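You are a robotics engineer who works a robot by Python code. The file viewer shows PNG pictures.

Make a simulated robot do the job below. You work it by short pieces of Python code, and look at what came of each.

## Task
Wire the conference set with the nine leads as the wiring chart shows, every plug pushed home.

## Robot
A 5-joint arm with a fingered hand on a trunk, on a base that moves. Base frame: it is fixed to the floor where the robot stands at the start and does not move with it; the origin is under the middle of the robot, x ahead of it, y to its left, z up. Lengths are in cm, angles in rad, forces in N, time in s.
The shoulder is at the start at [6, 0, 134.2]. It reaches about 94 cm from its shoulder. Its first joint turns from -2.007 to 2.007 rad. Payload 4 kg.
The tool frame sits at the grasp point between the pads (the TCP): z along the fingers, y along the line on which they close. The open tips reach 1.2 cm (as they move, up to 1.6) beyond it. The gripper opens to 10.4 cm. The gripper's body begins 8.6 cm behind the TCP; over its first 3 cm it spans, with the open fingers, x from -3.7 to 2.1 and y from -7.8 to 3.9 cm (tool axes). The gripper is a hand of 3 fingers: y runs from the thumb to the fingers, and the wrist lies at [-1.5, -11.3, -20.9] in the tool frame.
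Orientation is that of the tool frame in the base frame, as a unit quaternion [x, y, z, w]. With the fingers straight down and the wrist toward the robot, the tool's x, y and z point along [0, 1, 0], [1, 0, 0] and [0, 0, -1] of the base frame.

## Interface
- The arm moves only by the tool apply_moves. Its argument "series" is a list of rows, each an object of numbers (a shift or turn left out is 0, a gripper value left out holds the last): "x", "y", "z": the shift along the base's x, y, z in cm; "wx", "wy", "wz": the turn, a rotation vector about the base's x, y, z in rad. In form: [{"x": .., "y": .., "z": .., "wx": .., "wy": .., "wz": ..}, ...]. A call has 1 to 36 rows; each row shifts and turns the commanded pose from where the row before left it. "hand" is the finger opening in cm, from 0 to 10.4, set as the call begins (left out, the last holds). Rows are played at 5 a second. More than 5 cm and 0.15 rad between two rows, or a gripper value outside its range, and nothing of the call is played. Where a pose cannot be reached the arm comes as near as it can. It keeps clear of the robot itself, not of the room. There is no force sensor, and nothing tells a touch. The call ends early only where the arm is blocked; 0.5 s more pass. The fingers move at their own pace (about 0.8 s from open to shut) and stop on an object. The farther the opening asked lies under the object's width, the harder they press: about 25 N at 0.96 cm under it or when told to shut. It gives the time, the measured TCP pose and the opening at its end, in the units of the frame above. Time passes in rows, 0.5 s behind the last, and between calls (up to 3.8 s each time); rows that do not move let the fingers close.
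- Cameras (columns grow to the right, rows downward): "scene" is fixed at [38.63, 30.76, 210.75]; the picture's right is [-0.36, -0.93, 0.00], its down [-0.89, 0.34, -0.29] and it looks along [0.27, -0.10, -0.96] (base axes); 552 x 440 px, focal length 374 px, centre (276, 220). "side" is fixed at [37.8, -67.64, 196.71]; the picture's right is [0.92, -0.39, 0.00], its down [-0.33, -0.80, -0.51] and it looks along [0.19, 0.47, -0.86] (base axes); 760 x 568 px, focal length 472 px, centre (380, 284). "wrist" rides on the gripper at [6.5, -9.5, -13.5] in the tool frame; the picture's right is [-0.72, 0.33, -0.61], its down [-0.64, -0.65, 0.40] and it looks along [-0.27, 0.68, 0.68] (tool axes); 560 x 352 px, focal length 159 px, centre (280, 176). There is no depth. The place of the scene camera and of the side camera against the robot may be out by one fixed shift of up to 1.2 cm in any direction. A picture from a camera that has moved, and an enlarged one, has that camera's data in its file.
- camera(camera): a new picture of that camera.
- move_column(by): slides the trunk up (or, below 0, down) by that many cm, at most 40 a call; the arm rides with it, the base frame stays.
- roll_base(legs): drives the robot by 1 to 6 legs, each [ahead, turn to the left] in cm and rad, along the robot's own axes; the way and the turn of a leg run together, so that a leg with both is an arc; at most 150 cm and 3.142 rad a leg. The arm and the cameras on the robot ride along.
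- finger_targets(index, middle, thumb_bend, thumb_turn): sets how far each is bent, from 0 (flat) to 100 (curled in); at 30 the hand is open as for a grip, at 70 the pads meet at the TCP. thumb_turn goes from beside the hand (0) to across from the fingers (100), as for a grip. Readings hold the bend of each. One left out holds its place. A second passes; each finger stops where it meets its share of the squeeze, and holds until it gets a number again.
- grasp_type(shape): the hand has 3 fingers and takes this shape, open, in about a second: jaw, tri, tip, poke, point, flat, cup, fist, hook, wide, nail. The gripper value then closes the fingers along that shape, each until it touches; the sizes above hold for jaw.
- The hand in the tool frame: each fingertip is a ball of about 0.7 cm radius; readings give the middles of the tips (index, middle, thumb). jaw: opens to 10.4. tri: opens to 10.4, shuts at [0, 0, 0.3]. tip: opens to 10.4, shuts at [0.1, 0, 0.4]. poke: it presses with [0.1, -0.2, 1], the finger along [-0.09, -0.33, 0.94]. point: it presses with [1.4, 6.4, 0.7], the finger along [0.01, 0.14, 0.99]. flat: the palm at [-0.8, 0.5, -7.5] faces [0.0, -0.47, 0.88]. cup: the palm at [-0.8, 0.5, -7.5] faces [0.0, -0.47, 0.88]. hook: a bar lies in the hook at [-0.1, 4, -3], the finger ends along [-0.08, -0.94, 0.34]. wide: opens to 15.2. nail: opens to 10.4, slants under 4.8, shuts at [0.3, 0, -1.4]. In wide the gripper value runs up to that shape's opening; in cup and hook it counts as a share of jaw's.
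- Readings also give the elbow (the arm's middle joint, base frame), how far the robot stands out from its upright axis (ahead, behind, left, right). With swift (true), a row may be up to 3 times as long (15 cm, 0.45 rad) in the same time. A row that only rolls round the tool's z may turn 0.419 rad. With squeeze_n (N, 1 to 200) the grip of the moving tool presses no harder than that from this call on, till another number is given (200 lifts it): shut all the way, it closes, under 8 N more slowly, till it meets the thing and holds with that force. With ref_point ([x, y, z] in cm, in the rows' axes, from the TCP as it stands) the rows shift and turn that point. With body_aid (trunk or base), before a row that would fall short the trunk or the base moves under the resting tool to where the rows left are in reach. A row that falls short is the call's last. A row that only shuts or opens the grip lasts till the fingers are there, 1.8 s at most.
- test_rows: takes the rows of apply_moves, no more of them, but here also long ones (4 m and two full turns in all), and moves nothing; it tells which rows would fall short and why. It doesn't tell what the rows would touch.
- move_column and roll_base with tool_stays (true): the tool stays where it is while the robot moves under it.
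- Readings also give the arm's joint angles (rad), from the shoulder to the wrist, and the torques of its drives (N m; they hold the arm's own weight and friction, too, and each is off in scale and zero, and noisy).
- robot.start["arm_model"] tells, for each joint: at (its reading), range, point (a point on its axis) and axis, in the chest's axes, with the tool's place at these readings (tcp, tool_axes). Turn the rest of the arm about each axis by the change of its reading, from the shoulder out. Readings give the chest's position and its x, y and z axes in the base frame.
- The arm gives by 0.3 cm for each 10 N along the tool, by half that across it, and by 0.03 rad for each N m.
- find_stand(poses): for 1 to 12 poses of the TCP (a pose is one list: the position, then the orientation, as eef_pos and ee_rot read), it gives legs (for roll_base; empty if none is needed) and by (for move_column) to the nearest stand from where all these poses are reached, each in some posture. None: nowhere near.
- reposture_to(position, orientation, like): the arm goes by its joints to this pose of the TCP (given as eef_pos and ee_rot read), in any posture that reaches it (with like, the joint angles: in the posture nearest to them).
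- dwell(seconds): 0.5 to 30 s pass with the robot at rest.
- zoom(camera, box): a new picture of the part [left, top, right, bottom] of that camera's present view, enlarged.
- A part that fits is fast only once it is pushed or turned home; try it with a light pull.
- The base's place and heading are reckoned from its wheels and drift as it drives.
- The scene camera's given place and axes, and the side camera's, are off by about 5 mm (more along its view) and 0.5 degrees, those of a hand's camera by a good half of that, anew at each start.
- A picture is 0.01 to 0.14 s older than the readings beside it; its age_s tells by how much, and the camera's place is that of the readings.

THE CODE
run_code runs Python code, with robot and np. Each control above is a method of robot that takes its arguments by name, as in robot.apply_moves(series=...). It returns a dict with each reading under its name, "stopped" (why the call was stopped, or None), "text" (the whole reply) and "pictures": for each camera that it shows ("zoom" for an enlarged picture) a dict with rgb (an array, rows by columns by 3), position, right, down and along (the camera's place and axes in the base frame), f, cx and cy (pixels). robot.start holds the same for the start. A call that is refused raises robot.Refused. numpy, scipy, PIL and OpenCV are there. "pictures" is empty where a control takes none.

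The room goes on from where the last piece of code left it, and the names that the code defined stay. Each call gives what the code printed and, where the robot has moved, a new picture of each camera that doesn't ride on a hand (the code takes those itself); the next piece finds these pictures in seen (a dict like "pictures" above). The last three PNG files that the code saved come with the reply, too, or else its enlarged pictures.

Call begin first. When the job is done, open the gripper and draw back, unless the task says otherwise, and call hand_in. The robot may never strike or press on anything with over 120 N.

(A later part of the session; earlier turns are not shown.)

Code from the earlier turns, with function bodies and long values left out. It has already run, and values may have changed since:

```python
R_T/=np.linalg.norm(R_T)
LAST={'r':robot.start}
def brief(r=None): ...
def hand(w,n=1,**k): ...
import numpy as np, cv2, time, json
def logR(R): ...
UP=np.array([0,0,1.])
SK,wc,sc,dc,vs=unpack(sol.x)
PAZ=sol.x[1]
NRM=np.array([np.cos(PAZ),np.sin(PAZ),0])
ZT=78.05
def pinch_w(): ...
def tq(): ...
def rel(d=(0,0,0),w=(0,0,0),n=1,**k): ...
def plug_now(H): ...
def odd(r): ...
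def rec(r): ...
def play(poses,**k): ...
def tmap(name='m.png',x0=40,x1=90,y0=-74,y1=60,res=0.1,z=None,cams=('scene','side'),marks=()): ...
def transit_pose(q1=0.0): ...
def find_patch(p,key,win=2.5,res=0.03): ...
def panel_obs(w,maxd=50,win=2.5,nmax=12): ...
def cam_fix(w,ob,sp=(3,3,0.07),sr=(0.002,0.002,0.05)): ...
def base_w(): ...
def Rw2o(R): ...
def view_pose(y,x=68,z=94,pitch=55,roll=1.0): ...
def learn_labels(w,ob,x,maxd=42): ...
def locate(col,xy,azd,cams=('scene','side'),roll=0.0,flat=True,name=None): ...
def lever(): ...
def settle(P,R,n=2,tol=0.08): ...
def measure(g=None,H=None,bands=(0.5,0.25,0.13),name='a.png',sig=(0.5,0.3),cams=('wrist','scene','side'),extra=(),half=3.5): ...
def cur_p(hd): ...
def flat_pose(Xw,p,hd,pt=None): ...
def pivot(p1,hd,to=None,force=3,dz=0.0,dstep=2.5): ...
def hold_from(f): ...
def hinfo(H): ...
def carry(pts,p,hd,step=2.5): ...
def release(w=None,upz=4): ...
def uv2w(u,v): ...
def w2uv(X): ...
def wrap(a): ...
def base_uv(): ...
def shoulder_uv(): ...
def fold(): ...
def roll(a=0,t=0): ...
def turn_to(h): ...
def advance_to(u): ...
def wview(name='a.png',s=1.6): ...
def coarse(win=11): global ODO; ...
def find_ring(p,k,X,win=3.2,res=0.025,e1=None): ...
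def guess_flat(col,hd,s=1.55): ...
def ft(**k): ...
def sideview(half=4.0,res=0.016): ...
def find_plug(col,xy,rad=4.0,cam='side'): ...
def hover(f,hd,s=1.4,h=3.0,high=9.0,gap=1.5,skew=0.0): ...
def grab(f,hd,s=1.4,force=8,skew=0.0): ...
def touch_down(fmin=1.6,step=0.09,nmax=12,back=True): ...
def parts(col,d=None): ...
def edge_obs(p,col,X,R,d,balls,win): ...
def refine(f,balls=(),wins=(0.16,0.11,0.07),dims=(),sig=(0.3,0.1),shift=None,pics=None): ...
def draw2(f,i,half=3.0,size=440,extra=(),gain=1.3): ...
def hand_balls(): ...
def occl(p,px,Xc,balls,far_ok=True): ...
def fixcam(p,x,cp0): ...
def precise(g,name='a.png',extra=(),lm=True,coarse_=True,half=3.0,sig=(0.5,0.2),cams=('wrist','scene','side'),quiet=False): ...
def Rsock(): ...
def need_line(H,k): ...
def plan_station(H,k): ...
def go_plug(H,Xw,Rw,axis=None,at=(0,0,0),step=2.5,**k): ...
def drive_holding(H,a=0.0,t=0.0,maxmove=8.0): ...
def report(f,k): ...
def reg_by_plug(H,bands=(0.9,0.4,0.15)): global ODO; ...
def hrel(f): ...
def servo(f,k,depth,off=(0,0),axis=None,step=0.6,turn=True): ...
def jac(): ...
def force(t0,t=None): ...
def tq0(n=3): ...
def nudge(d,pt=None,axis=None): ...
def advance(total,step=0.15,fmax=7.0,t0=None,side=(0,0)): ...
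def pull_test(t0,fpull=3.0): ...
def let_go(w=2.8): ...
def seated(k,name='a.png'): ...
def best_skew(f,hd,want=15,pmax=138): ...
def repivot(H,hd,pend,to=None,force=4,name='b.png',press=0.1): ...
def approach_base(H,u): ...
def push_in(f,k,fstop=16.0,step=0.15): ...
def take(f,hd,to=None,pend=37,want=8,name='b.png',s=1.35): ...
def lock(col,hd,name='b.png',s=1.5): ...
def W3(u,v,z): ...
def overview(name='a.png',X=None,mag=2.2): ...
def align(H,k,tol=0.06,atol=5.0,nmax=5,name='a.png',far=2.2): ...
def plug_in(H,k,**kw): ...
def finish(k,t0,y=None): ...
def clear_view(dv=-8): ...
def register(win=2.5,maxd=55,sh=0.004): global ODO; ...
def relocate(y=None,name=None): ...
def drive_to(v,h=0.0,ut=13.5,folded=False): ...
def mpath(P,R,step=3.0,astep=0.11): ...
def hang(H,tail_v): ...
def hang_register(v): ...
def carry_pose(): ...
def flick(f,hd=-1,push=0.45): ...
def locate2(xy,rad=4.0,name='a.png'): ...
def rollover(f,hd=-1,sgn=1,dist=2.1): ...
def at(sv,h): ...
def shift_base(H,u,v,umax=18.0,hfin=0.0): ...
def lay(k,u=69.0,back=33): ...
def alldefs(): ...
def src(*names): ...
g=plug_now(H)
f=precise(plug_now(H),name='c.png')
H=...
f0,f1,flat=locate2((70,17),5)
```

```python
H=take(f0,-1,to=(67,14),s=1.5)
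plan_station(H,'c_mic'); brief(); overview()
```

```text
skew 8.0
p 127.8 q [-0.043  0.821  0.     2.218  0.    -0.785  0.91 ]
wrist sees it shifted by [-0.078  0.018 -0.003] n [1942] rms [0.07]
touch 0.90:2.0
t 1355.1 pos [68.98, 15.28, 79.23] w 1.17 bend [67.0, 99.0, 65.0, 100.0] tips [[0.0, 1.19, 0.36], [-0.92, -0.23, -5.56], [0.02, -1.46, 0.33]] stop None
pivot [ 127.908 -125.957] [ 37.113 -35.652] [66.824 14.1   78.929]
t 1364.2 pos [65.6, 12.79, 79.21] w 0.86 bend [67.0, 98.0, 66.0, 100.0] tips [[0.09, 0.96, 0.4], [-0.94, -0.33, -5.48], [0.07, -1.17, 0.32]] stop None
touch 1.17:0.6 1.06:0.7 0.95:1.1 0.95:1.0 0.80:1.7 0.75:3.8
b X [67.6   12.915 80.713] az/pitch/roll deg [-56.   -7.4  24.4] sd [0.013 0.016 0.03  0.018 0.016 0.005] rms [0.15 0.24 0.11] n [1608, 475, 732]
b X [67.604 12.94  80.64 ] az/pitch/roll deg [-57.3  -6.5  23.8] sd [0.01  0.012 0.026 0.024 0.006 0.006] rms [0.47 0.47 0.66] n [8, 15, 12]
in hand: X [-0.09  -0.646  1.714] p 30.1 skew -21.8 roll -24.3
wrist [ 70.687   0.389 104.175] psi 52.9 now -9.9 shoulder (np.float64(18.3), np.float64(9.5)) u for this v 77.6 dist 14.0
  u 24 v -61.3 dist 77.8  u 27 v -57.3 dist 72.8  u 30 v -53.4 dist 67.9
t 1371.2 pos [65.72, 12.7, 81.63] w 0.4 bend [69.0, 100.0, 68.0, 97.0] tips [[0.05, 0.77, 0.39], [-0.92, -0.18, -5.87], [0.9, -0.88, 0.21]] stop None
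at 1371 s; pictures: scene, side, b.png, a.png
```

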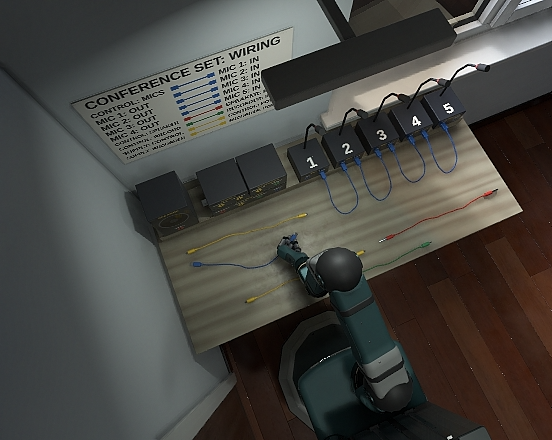

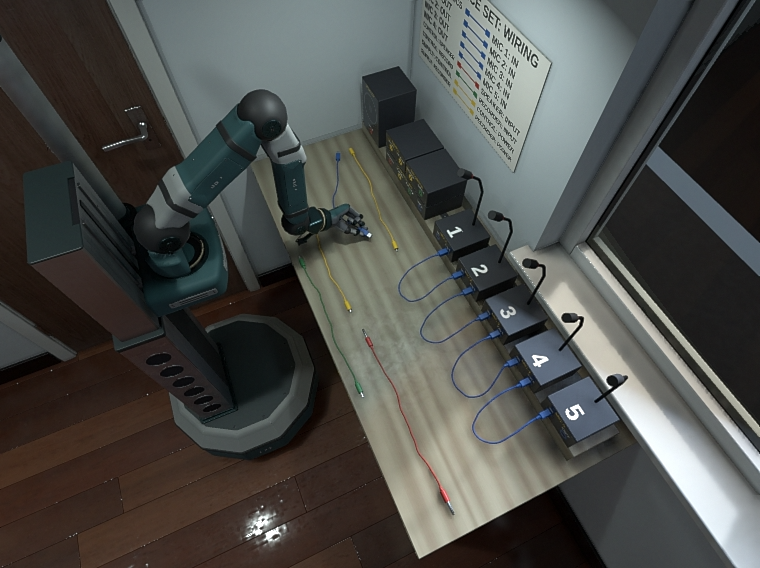

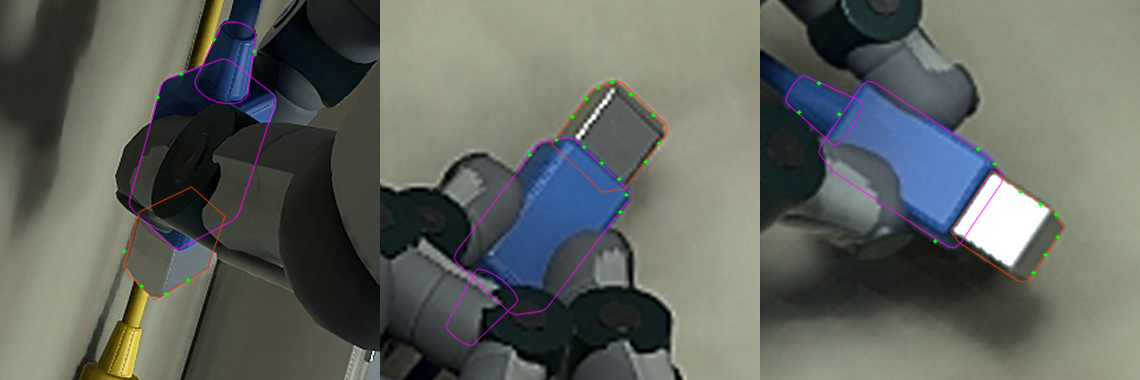

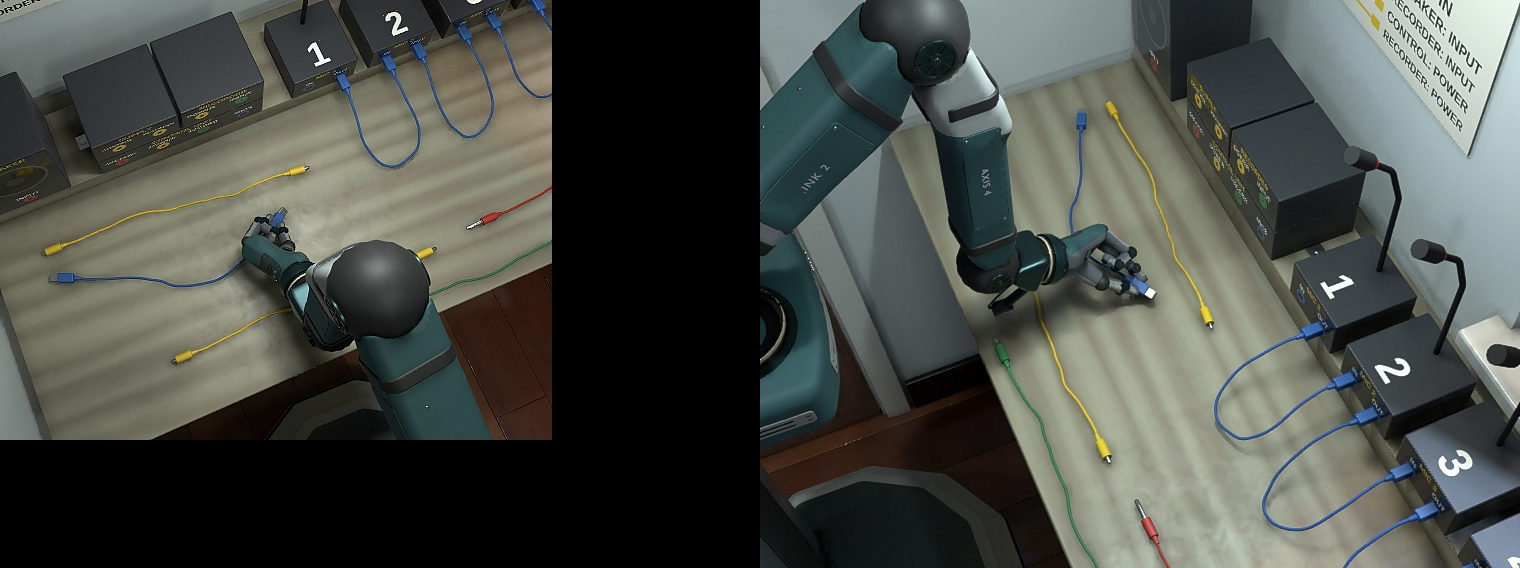

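```python
code='''
def touch_down(fmin=1.6,step=0.09,nmax=14,back=True,zsure=0.80):
    t0=np.mean([tq()[1]]+[rel()['joint torques'][1] for _ in range(2)]); L=lever(); log=[]; F=F2=0
    for i in range(nmax):
        rel([0,0,-step]); F=(tq()[1]-t0)/L; h=pinch_w()[2]-ZT; log.append('%.2f:%.1f'%(h,F))
        need=fmin if (h<zsure or h>1.6) else max(fmin,3.2)
        if F>need:
            rel(); F2=(tq()[1]-t0)/L
            if F2>need*0.75: break
    else: print('no touch')
    print('touch',*log)
    if back: rel([0,0,min(0.15,0.035*(F+F2)/2)])
    return pinch_w()[2]
def put_down(w=4.0,dv=-16):
    z=pinch_w()[2]-ZT
    if z>1.25: rel([0,0,1.2-z],n=max(2,int(z/0.8)))
    hand(2.0,squeeze_n=3); rel(n=2); hand(w,squeeze_n=3); rel(n=1); rel([0,0,5],n=5); rel([0,0,5],n=2); clear_view(dv)
'''
open('lib35.py','w').write(code); exec(code)
put_down()
f0,f1,flat=locate2((66.5,14),5)
print(best_skew(f0,-1,0))
```

```text
found [ 67.15  13.4  -36.     0.85]
b X [68.325 12.792 78.678] az/pitch/roll deg [-33.    0.2  -3. ] sd [0.01  0.012 0.02  0.019 0.009 0.005] rms [0.09 0.11] n [1117, 1589]
b X [68.304 12.789 78.735] az/pitch/roll deg [-33.2   1.   73.4] sd [0.011 0.012 0.02  0.023 0.007 0.008] rms [0.14 0.13] n [1100, 1575]
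flat
0.0
at 1384 s; pictures: scene, side, a.png
```

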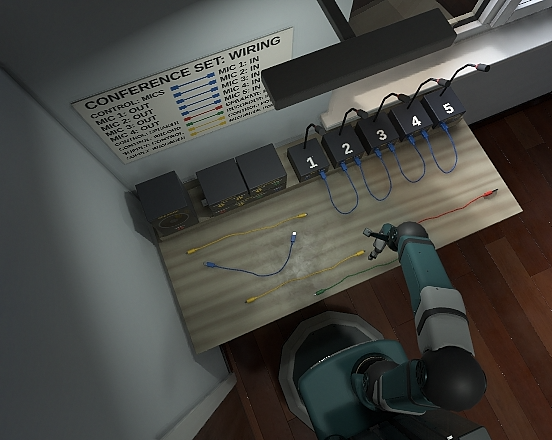

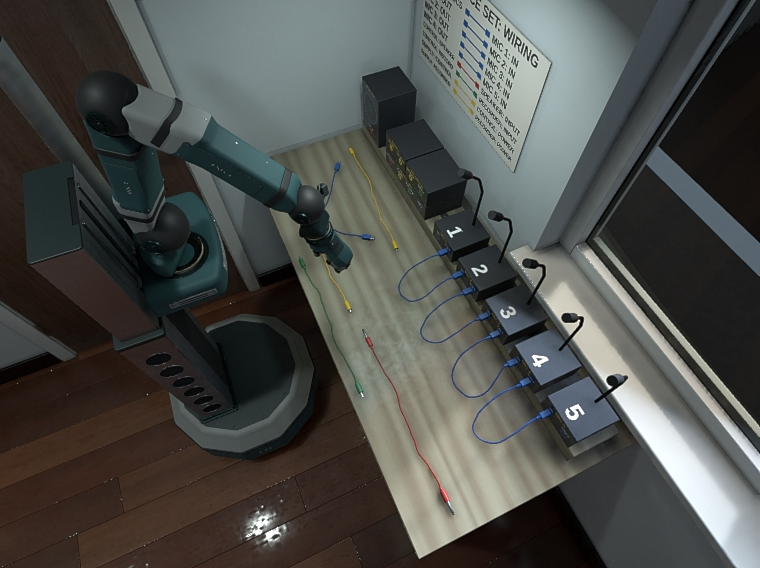

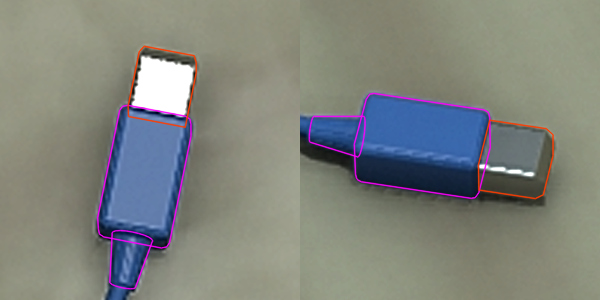

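```python
H=take(f0,-1,s=1.55,want=5)
plan_station(H,'c_mic'); brief()
```

```text
skew 5.0
p 41.2 q [-0.112  0.823  0.     2.336  0.    -1.034 -1.086]
wrist sees it shifted by [ 0.088 -0.029  0.033] n [6277] rms [0.08]
touch 1.11:-0.7 0.99:0.5 1.00:-0.4 0.95:0.7 0.93:0.6 0.73:-0.5 0.67:3.2
t 1401.2 pos [65.81, 12.2, 79.07] w 1.13 bend [65.0, 97.0, 66.0, 100.0] tips [[0.18, 1.35, 0.36], [-0.88, -0.31, -5.4], [0.01, -1.32, 0.23]] stop None
pivot [ 41.431 -38.118] [ 37.048 -35.992] [67.102 13.491 78.739]
t 1402.7 pos [65.87, 12.18, 79.02] w 1.19 bend [65.0, 98.0, 66.0, 100.0] tips [[0.01, 1.32, 0.44], [-0.88, -0.3, -5.4], [0.01, -1.32, 0.23]] stop None
touch 0.83:0.0 0.79:0.5 0.74:1.9 0.68:6.2
b X [68.251 12.816 81.3  ] az/pitch/roll deg [-35.8   1.8  -0.8] sd [0.011 0.013 0.028 0.015 0.013 0.008] rms [0.08 0.22 0.18] n [1289, 717, 945]
b X [68.274 12.849 81.185] az/pitch/roll deg [-34.3  -1.    0.4] sd [0.011 0.01  0.021 0.017 0.012 0.007] rms [0.56 0.61 0.26] n [6, 20, 17]
in hand: X [-0.722  0.127  1.687] p 36.1 skew 1.5 roll -0.6
wrist [66.15  -0.846 99.476] psi 41.2 now -12.2 shoulder (np.float64(18.2), np.float64(9.5)) u for this v 78.0 dist 20.3
  u 24 v -37.8 dist 57.5  u 27 v -35.2 dist 53.6  u 30 v -32.5 dist 49.7
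t 1408.3 pos [65.75, 12.31, 81.57] w 1.1 bend [66.0, 100.0, 66.0, 100.0] tips [[0.16, 1.26, 0.39], [-0.87, -0.24, -5.96], [-0.03, -1.23, 0.36]] stop None
at 1409 s; pictures: scene, side, b.png
```

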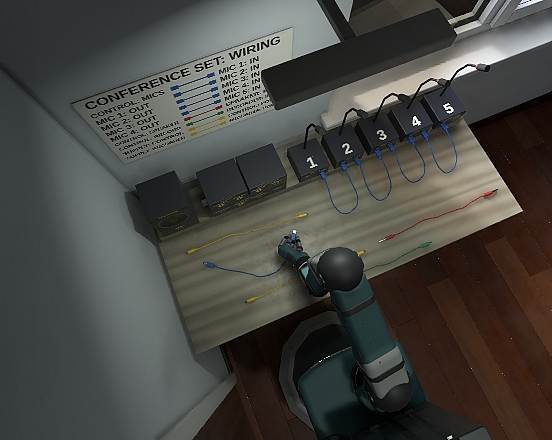

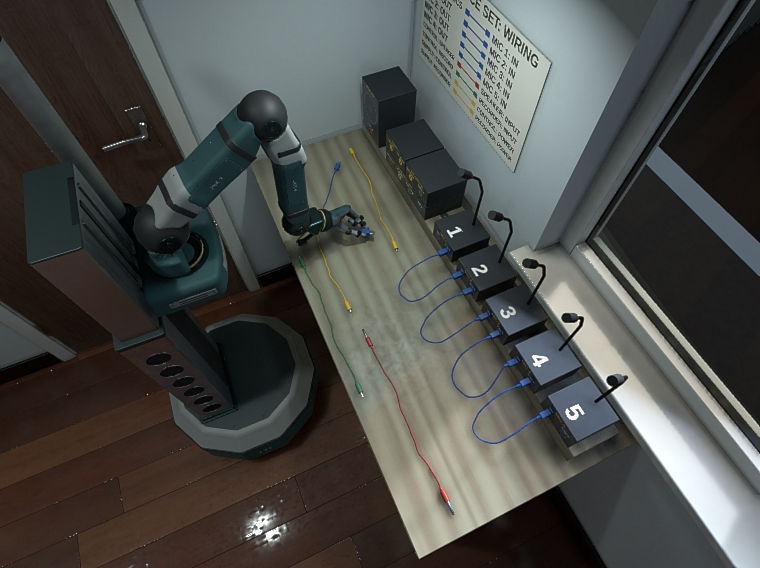

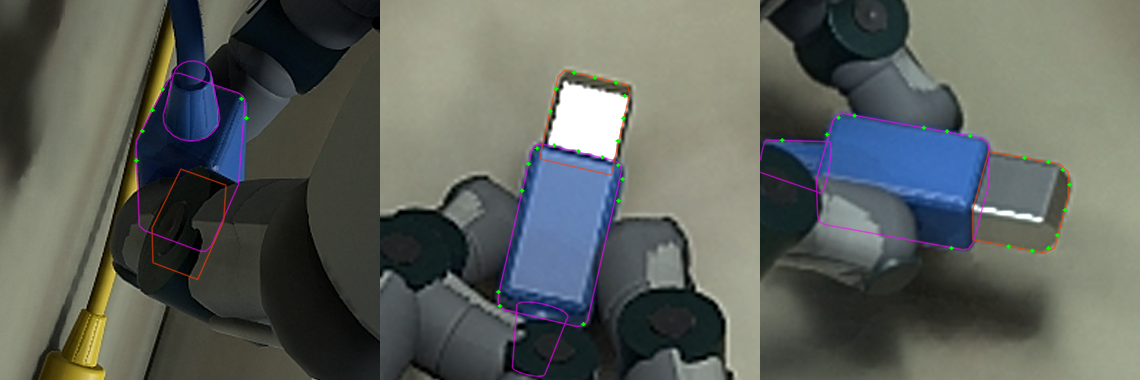

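```python
hang(H,44); brief(); overview('b.png',X=pinch_w()-[0,0,25],mag=1.5)
carry_pose()
drive_to(-41,folded=True)
hang_register(-22)
brief(); overview('a.png',X=pinch_w()-[0,0,25],mag=1.5)
```

```text
t 1416.0 pos [68.26, 34.94, 124.18] w 1.1 bend [66.0, 100.0, 66.0, 100.0] tips [[0.16, 1.26, 0.39], [-0.92, -0.16, -5.92], [0.02, -1.25, 0.29]] stop None
base (array([ 14.585, -38.91 ]), np.float64(-0.0287377614610822))
1 0.98 [-1.1 -1.6]; 2 0.98 [-1.2 -1.5]; 3 0.94 [-1.2 -1.6]; 4 0.99 [-1.3 -1.6]; coarse -0.004
register 13/13 shift [-0.01  0.19 -0.01] rot [-0.002  0.    -0.002]
(array([ 13.194, -39.914]), np.float64(-0.035890682731160695)) [ 19.19 -40.13]
t 1436.5 pos [68.91, -21.14, 124.25] w 1.1 bend [67.0, 100.0, 67.0, 100.0] tips [[0.05, 1.2, 0.23], [-0.92, -0.16, -5.92], [0.0, -1.32, 0.23]] stop None
at 1438 s; pictures: scene, side, b.png, a.png
```

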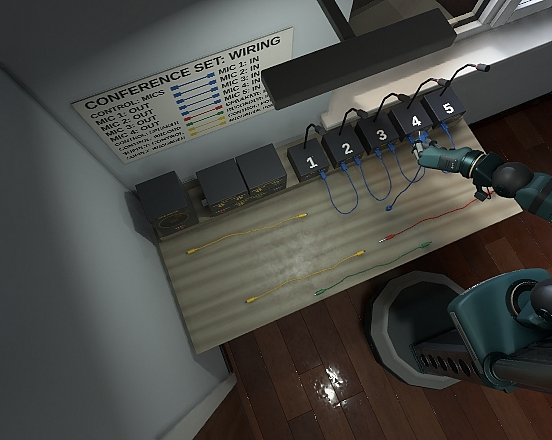

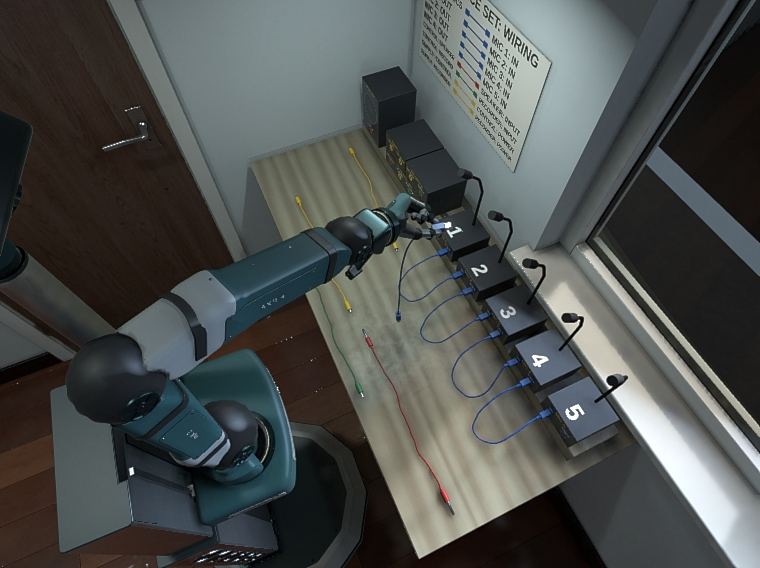

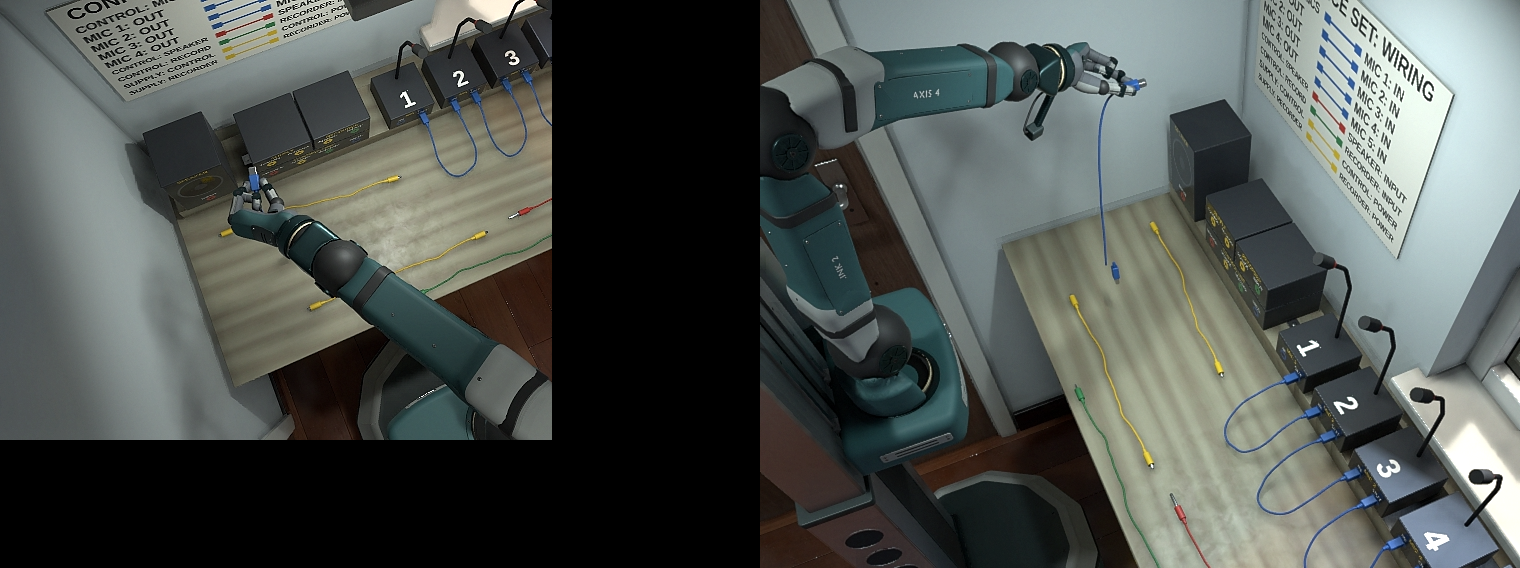

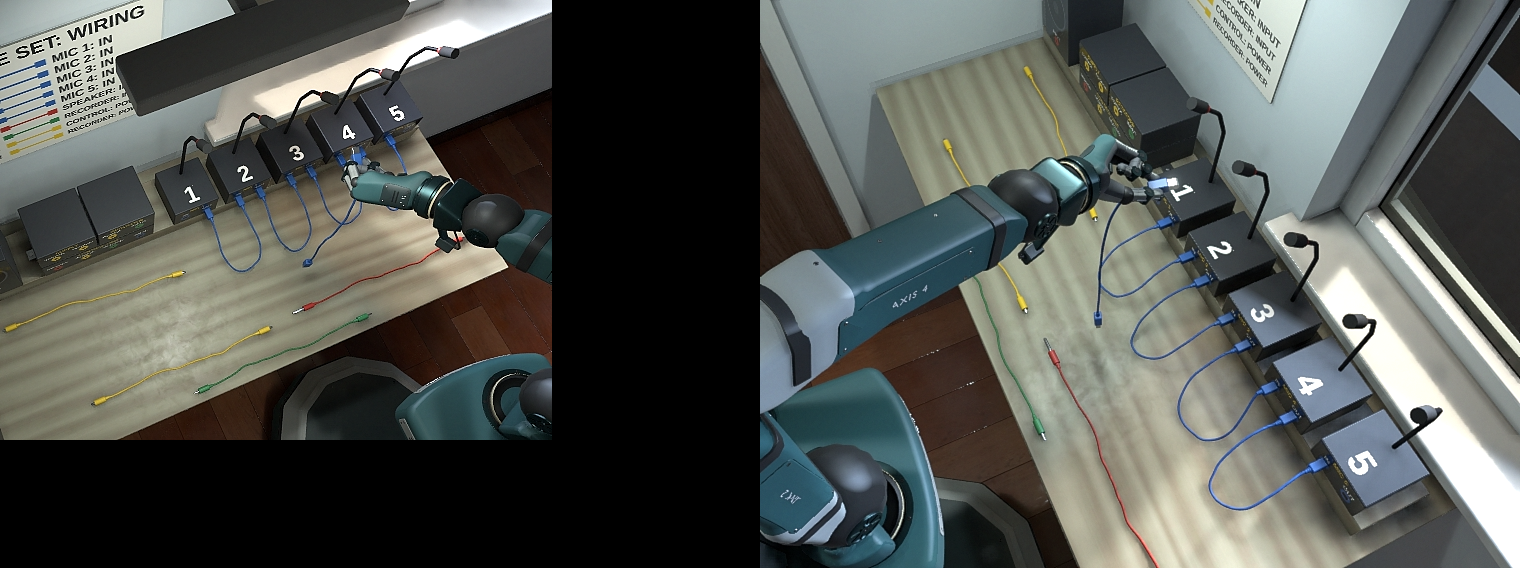

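```python
lay('c_mic',u=67.0)
register(win=2)
f=precise(plug_now(H),name='c.png'); hinfo(hold_from(f)); H=hold_from(f); plan_station(H,'c_mic')
overview('a.png',X=W3(68,-8,80),mag=2)
```

```text
register 11/11 shift [-0.14  0.06 -0.08] rot [-0.001  0.001 -0.001]
lm 7 [0.5 0.5 0.5 0.4 0.2 0.  0.1] [-0.02   0.021 -0.097 -0.001 -0.    -0.001]
b X [75.229 10.812 89.924] az/pitch/roll deg [ 3.1  9.  -0.7] sd [0.01  0.009 0.018 0.023 0.011 0.007] rms [0.56 0.4  0.67] n [3, 19, 17]
in hand: X [-0.986  0.066  1.682] p 43.7 skew 0.4 roll 0.8
wrist [ 68.204  -1.526 101.246] psi 46.2 now 38.0 shoulder (np.float64(19.0), np.float64(-40.0)) u for this v 31.3 dist 54.5
  u 24 v -47.6 dist 64.8  u 27 v -44.5 dist 60.5  u 30 v -41.3 dist 56.2
at 1450 s; pictures: scene, side, c.png, a.png
```

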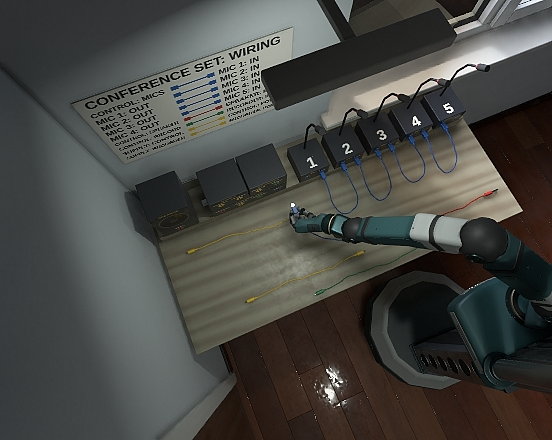

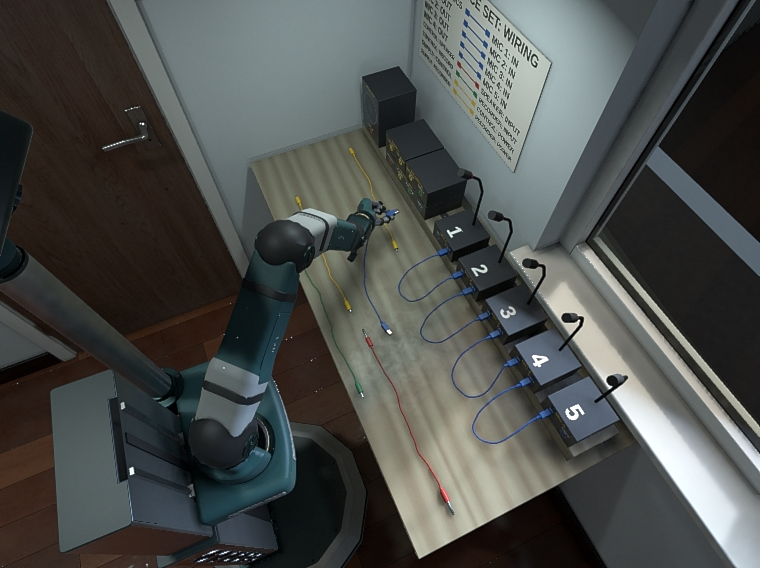

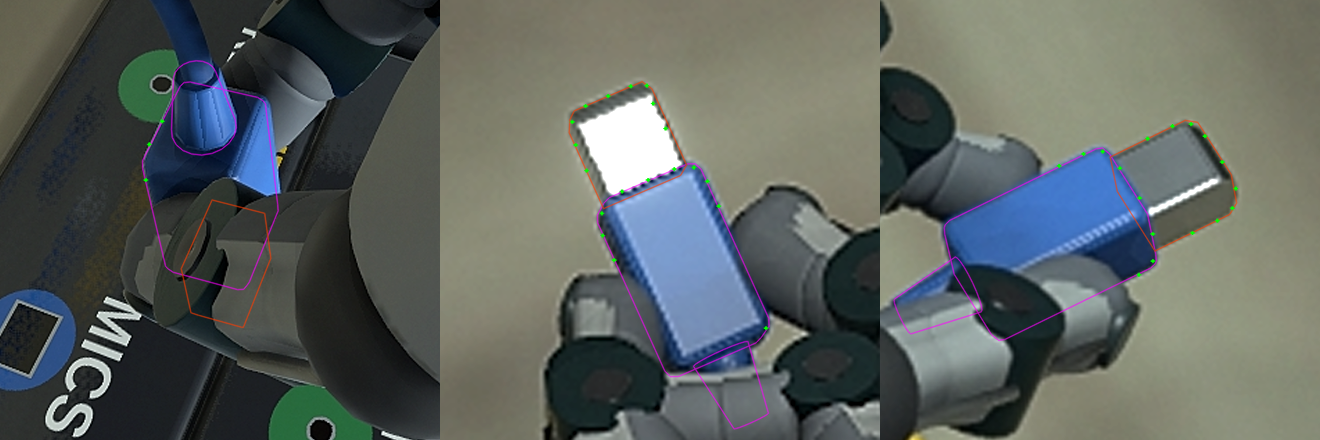

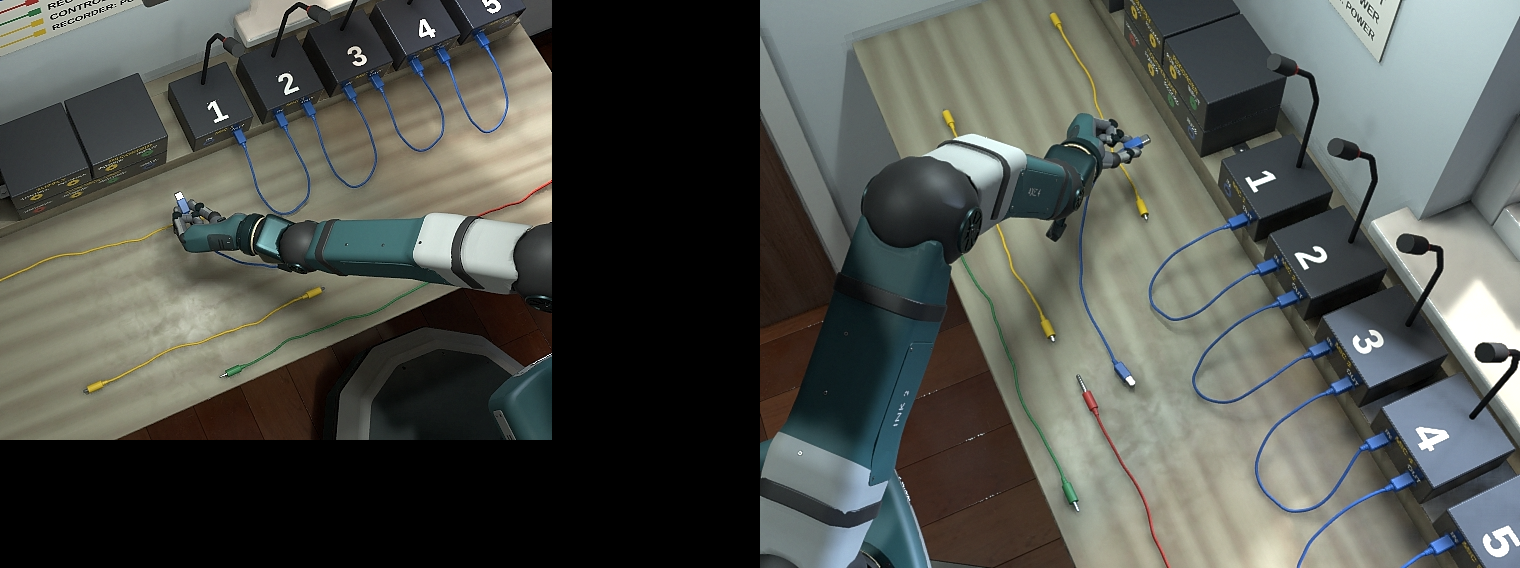

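```python
turn=-base_uv()[1]
drive_holding(H,t=turn)
approach_base(H,22.3)
register(win=2); plan_station(H,'c_mic')
print(plug_in(H,'c_mic'))
```

```text
base (array([ 13.02 , -39.791]), np.float64(0.0013302504263337234)) shoulder [ 19.02  -39.783]
base (array([ 22.116, -39.682]), np.float64(0.002329904874427857)) shoulder [ 28.116 -39.668]
register 8/8 shift [ 0.03  0.08 -0.04] rot [-0.003  0.     0.003]
wrist [ 68.204  -1.526 101.246] psi 46.2 now 43.7 shoulder (np.float64(28.2), np.float64(-39.7)) u for this v 31.6 dist 54.0
  u 24 v -47.6 dist 64.8  u 27 v -44.5 dist 60.5  u 30 v -41.3 dist 56.2
c_mic: tip depth -2.25 left 0.103 up 0.033 | yaw 0.7 pitch 1.9 roll -9.0 | body gap 3.55
c_mic: tip depth -0.72 left 0.015 up 0.020 | yaw -2.4 pitch 0.0 roll 5.1 | body gap 2.02
c_mic: tip depth -0.36 left -0.011 up -0.007 | yaw -0.2 pitch 0.1 roll -0.6 | body gap 1.66
rms [0.13 0.77 1.1 ] n [3, 15, 15]
in hand: X [-0.947  0.047  1.619] p 43.9 skew 2.8 roll 4.1
c_mic: tip depth -0.36 left -0.011 up -0.007 | yaw -0.2 pitch 0.1 roll -0.6 | body gap 1.66
gap 1.66: 0.15>0.12 F(1 -0 0) | 0.30>0.24 F(-0 -1 1) | 0.45>0.28 F(0 0 -0) | 0.60>0.39 F(1 -0 -0) | 0.75>0.63 F(1 -1 1) | 0.90>0.68 F(3 0 -0) | 1.15>0.98 F(2 -1 1) | 1.30>1.01 F(5 -0 -0) | 1.45>1.12 F(8 0 -1) | 1.60>1.17 F(8 -2 2) | 1.75>1.32 F(11 -2 0) | 1.90>1.36 F(13 -1 -0) | 2.05>1.28 F(13 -2 1) | 2.20>1.79 F(9 -4 2) | 2.35>1.82 F(12 -0 -0) | 2.50>1.78 F(14 -1 -1) HOME
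pull | -0.05 F8.8 | -0.08 F0.4 | -0.10 F-0.3 | -0.04 F-1.6 | -0.25 F-3.4
re-press 3 5 8 11 4 3
b X [84.38  12.817 85.511] az/pitch/roll deg [ 0.7  2.2 -5.9] sd [0.019 0.012 0.022 0.017 0.008 0.006] rms [0.68 0.81 0.56] n [17, 18, 15]
c_mic: tip depth 1.22 left -0.100 up 0.161 | yaw -1.2 pitch 2.2 roll -5.9 | body gap 0.08
True
at 1481 s; pictures: scene, side, a.png, b.png
```

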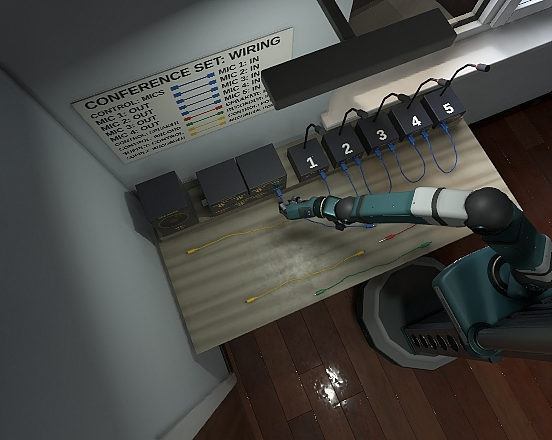

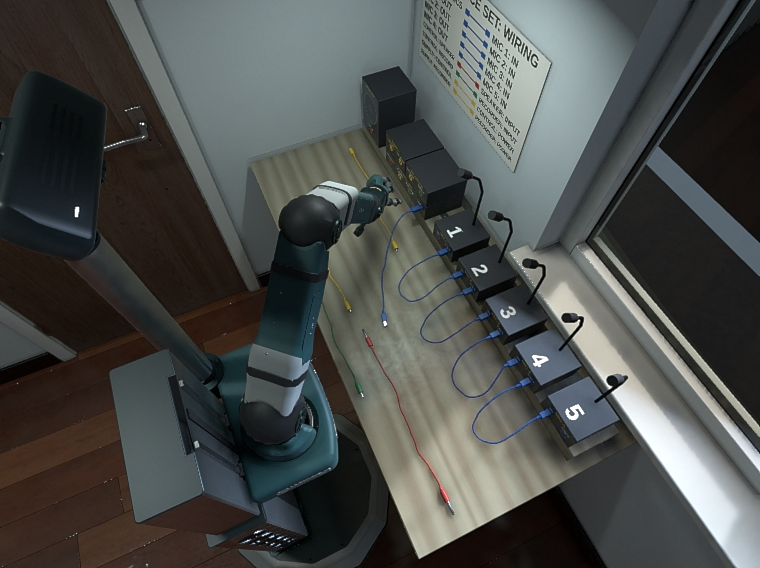

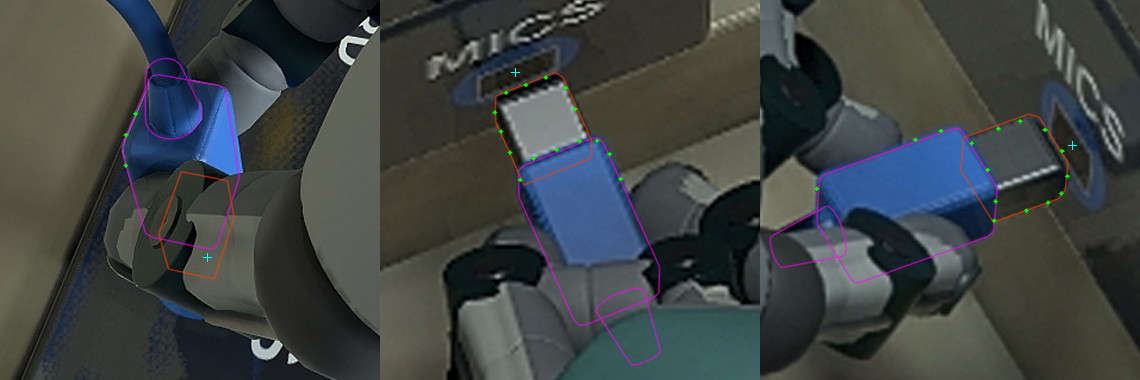

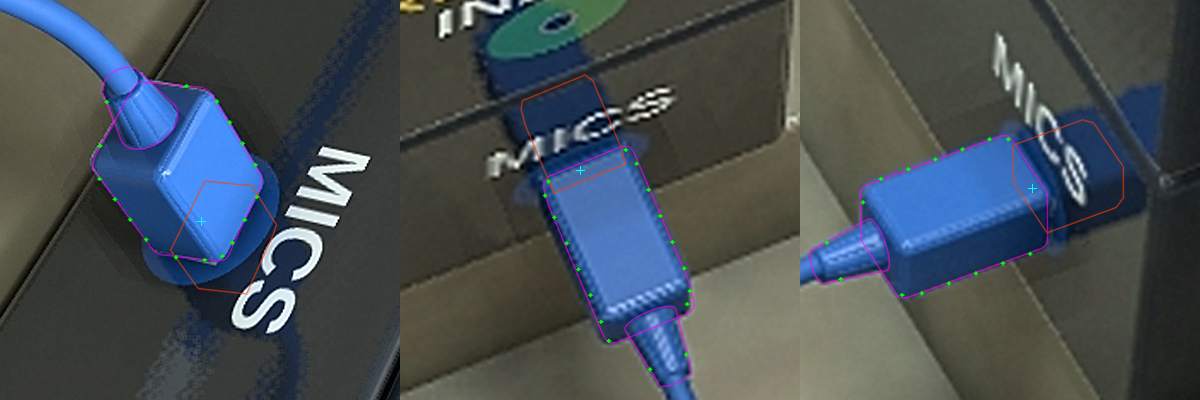

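```python
rel([0,0,6],n=2)
clear_view(-16); roll(-9)
f0,f1,flat=locate2((61,-12),6)
def pick_pitch(f,hd,us,vs_,skew=0):
    X=f['X']-f['R'][:,0]*1.4; u,v=w2uv(X); ps=np.arctan2(v-vs_,u-us); az=np.arctan2(f['R'][1,0],f['R'][0,0])-PAZ+hd*np.radians(skew)
    phi=wrap(hd*(az-ps)); c=R_T[1]/np.tan(phi)/R_T[2]
    return np.degrees(phi), (np.degrees(np.arccos(c)) if abs(c)<1 else None)
print(R_T, w2uv(f0['X']))
for vs_ in (-40,-45,-50,-55): print(vs_,pick_pitch(f0,-1,19,vs_))
```

```text
found [  61.65  -13.95 -108.      0.78]
b X [ 61.349 -15.466  78.699] az/pitch/roll deg [-103.2   -1.8    5.4] sd [0.011 0.014 0.023 0.014 0.015 0.005] rms [0.23 0.19] n [1117, 1690]
b X [ 61.293 -15.49   78.798] az/pitch/roll deg [-104.2   -1.    89.4] sd [0.01  0.012 0.023 0.011 0.004 0.015] rms [0.15 0.15] n [1080, 1607]
ON EDGE?
[-0.     0.602  0.799] [ 60.785 -17.551]
-40 (np.float64(134.5801146821945), np.float64(137.95329671086486))
-45 (np.float64(139.47259672603246), np.float64(151.81848111586322))
-50 (np.float64(143.85483399402395), None)
-55 (np.float64(147.75900019489887), None)
at 1490 s; pictures: scene, side, a.png
```

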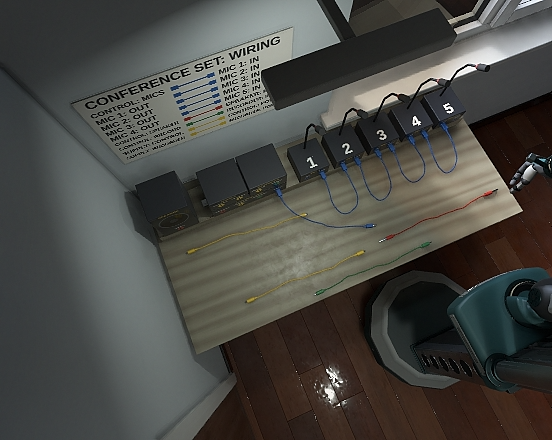

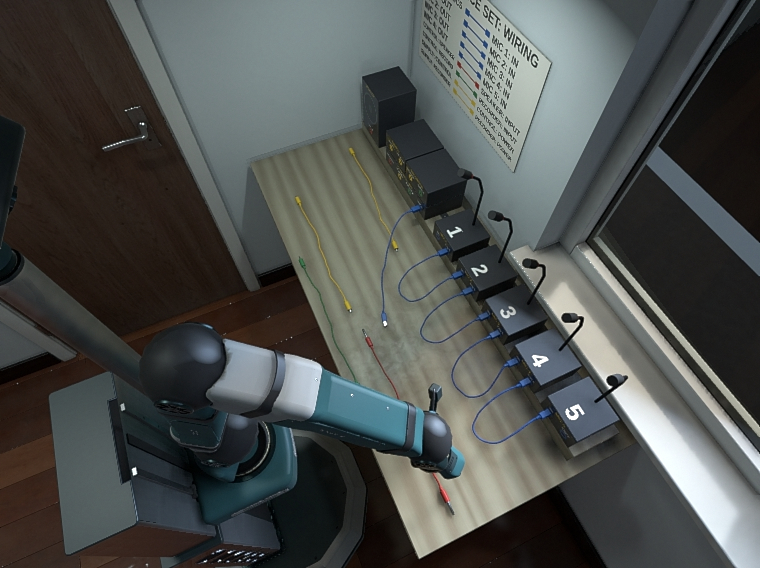

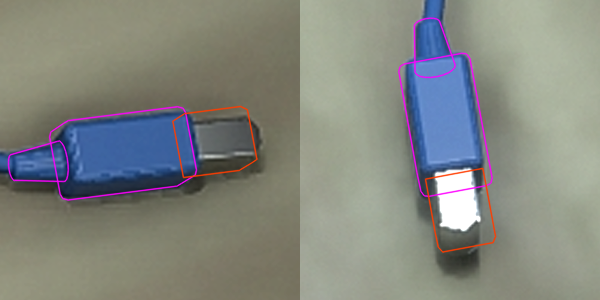

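```python
relocate(-20)
rollover(f1)
rel([0,0,5],n=2); clear_view(-16)
f0,f1,flat=locate2((63,-14),6)
for vs_ in (-40,-45,-50,-55): print(vs_,pick_pitch(f0,-1,19,vs_))
```

```text
1 0.99 [0.1 0.1]; 2 0.98 [0.1 0. ]; 3 0.96 [0.1 0. ]; 4 0.98 [0. 0.]; 5 0.99 [ 0.  -0.1]; coarse -0.002
register 12/12 shift [-0.14 -0.    0.04] rot [ 0.001 -0.     0.002]
(array([ 13.215, -39.762]), np.float64(0.003916260289402729)) [ 19.215 -39.739]
touch 2.56:0.7 2.56:0.1 2.47:-0.4 2.45:3.3
h 2.534317442037178 p 124.28625883820197
found [  62.9   -14.4  -108.      0.89]
b X [ 62.576 -15.808  78.692] az/pitch/roll deg [-104.9   -1.     0.2] sd [0.01  0.011 0.023 0.014 0.015 0.004] rms [0.13 0.12] n [1119, 1680]
b X [ 62.575 -15.793  78.751] az/pitch/roll deg [-105.     0.4   77.2] sd [0.011 0.012 0.023 0.015 0.006 0.013] rms [0.16 0.17] n [1104, 1629]
flat
-40 (np.float64(135.18801753316626), np.float64(139.33440564633506))
-45 (np.float64(140.05476936277947), np.float64(154.13281082492816))
-50 (np.float64(144.43555667398383), None)
-55 (np.float64(148.35579411555744), None)
at 1511 s; pictures: scene, side, a.png
```

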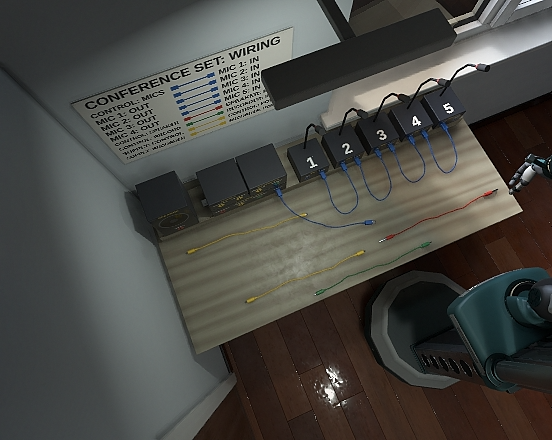

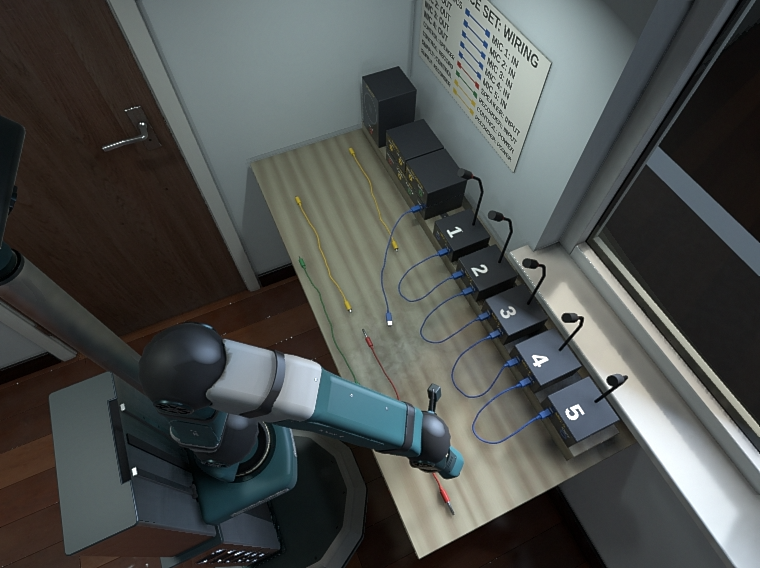

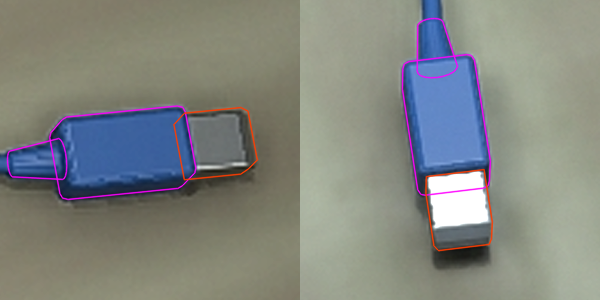

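```python
code='''
def swing(f,hd,to=None,pend=38,want=8,s=1.45):
    sk=best_skew(f,hd,want); print('skew',sk)
    g=hover(f,hd,skew=sk,gap=1.7,s=s); grab(g,hd,force=10,skew=sk,s=s)
    if LAST['r']['grip_width']<0.2: raise RuntimeError('nothing in the fingers')
    pivot(np.radians(pend),hd,to=to,force=4); X=pinch_w(); put_down(); return X
'''
open('lib36.py','w').write(code); exec(code)
Xs=swing(f0,-1,to=(64,-6))
f0,f1,flat=locate2(Xs[:2],5)
for vs_ in (-45,-50,-55): print(vs_,pick_pitch(f0,-1,19,vs_))
```

```text
skew 4.0
p 137.5 q [-0.407  0.887  0.     2.349  0.    -1.095  1.067]
wrist sees it shifted by [-0.025 -0.044 -0.001] n [1638] rms [0.1]
touch 1.05:0.8 1.06:-0.0 0.96:0.4 0.95:0.0 0.73:1.5 0.90:1.8 0.85:3.1 0.63:6.9
t 1527.8 pos [62.75, -15.09, 78.92] w 1.82 bend [66.0, 100.0, 64.0, 100.0] tips [[0.07, 1.41, 0.24], [-0.8, -0.31, -5.81], [0.13, -1.23, 0.21]] stop None
pivot [ 137.704 -108.981] [37.629 -3.192] [63.984 -5.926 78.776]
t 1537.2 pos [63.73, -6.22, 79.06] w 1.34 bend [65.0, 98.0, 65.0, 100.0] tips [[0.02, 1.39, 0.41], [-0.89, -0.37, -5.46], [0.12, -1.24, 0.27]] stop None
found [ 64.23  -6.33 -48.     0.9 ]
b X [65.154 -7.327 78.678] az/pitch/roll deg [-47.6  -0.2   0.8] sd [0.01  0.011 0.019 0.016 0.01  0.005] rms [0.09 0.08] n [1079, 1747]
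b X [65.149 -7.339 78.746] az/pitch/roll deg [-47.    0.2  91.7] sd [0.012 0.014 0.021 0.015 0.006 0.01 ] rms [0.31 0.19] n [1040, 1681]
flat
-45 (np.float64(88.60073849287443), np.float64(88.9452979365047))
-50 (np.float64(92.2368069311856), np.float64(91.68667718461248))
-55 (np.float64(95.49180153553323), np.float64(94.15478341015306))
at 1551 s; pictures: scene, side, a.png
```

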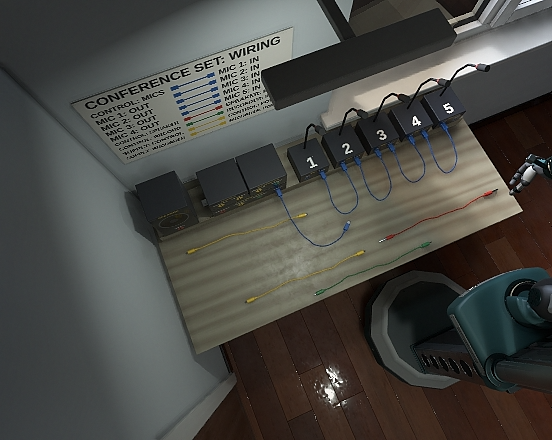

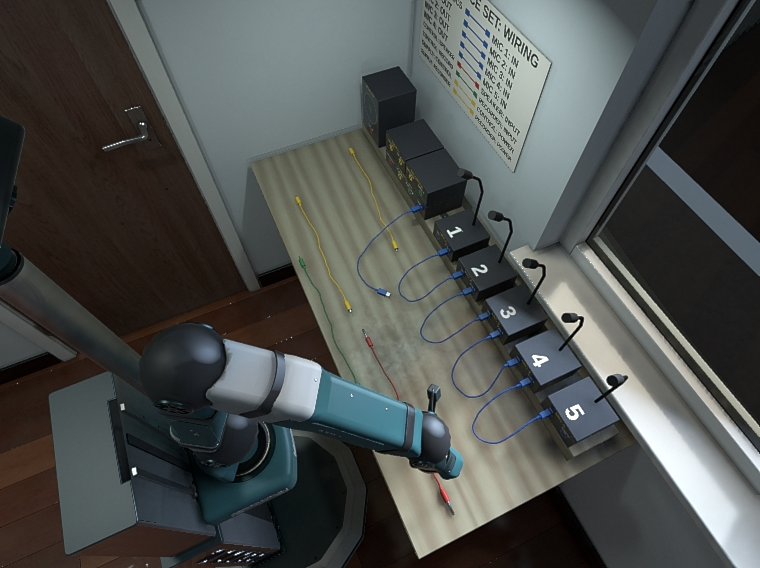

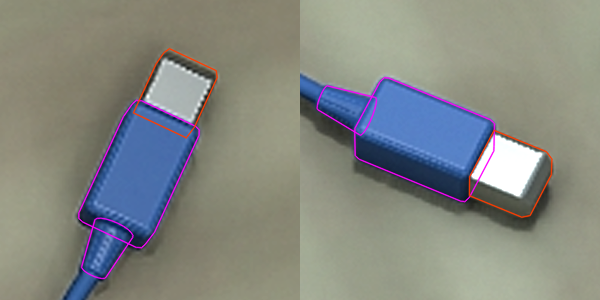

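```python
drive_to(-55)
relocate(-20)
clear_view(-16)
f0,f1,flat=locate2((64.2,-6.3),3)
H=take(f0,-1,to=(65,-3),s=1.5,want=4)
plan_station(H,'m1i'); brief()
```

```text
base (array([ 14.767, -54.622]), np.float64(-0.052691122932827295))
1 0.98 [-0.4 -0.2]; 2 0.99 [-0.4 -0.3]; 3 0.97 [-0.4 -0.3]; 4 0.99 [-0.4 -0.3]; 5 0.98 [-0.3 -0.3]; coarse 0.001
register 12/12 shift [-0.04  0.07 -0.02] rot [-0.  0. -0.]
(array([ 14.37 , -54.909]), np.float64(-0.05153482779253382)) [ 20.362 -55.218]
found [ 64.25  -6.3  -48.     0.9 ]
b X [65.153 -7.327 78.678] az/pitch/roll deg [-47.6  -0.2   0.7] sd [0.01  0.011 0.019 0.016 0.01  0.005] rms [0.08 0.09] n [1080, 1754]
b X [65.156 -7.332 78.74 ] az/pitch/roll deg [-46.8   0.3  92.2] sd [0.012 0.014 0.021 0.015 0.006 0.01 ] rms [0.29 0.18] n [1043, 1686]
flat
skew 4.0
p 96.6 q [-0.838  0.908  0.     1.637  0.    -0.058  0.189]
wrist sees it shifted by [0.102 0.017 0.019] n [5297] rms [0.04]
touch 1.13:-0.4 1.14:-0.4 0.95:0.3 0.88:0.3 0.83:1.4 0.84:2.5 0.70:5.2
t 1588.0 pos [64.85, -6.21, 79.1] w 1.72 bend [66.0, 99.0, 64.0, 100.0] tips [[0.06, 1.3, 0.34], [-0.77, -0.29, -5.75], [0.14, -1.36, 0.13]] stop None
pivot [ 96.563 -51.686] [37.122  9.333] [64.954 -3.16  78.699]
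t 1594.0 pos [65.18, -3.28, 78.98] w 1.48 bend [66.0, 98.0, 65.0, 100.0] tips [[0.06, 1.22, 0.26], [-0.82, -0.24, -5.45], [-0.02, -1.44, 0.32]] stop None
touch 0.80:-0.3 0.65:0.7 0.55:0.8 0.53:3.8
b X [66.395 -2.935 81.236] az/pitch/roll deg [ 7.3  1.5 -1.2] sd [0.01  0.013 0.027 0.014 0.012 0.006] rms [0.13 0.24 0.12] n [1273, 677, 823]
b X [66.393 -2.92  81.128] az/pitch/roll deg [ 7.1 -0.8 -0.5] sd [0.01  0.01  0.023 0.018 0.012 0.006] rms [0.19 0.48 0.69] n [6, 17, 18]
in hand: X [-0.71  -0.16   1.514] p 36.3 skew -2.1 roll 0.6
wrist [ 67.07  -13.68   99.211] psi 45.4 now 41.7 shoulder (np.float64(20.4), np.float64(-55.2)) u for this v 26.1 dist 59.7
  u 24 v -57.4 dist 62.7  u 27 v -54.3 dist 58.5  u 30 v -51.3 dist 54.4
t 1600.3 pos [65.16, -3.23, 81.52] w 1.28 bend [66.0, 100.0, 66.0, 100.0] tips [[0.11, 1.19, 0.44], [-0.89, -0.19, -5.98], [-0.02, -1.18, 0.32]] stop None
at 1600 s; pictures: scene, side, a.png, b.png
```

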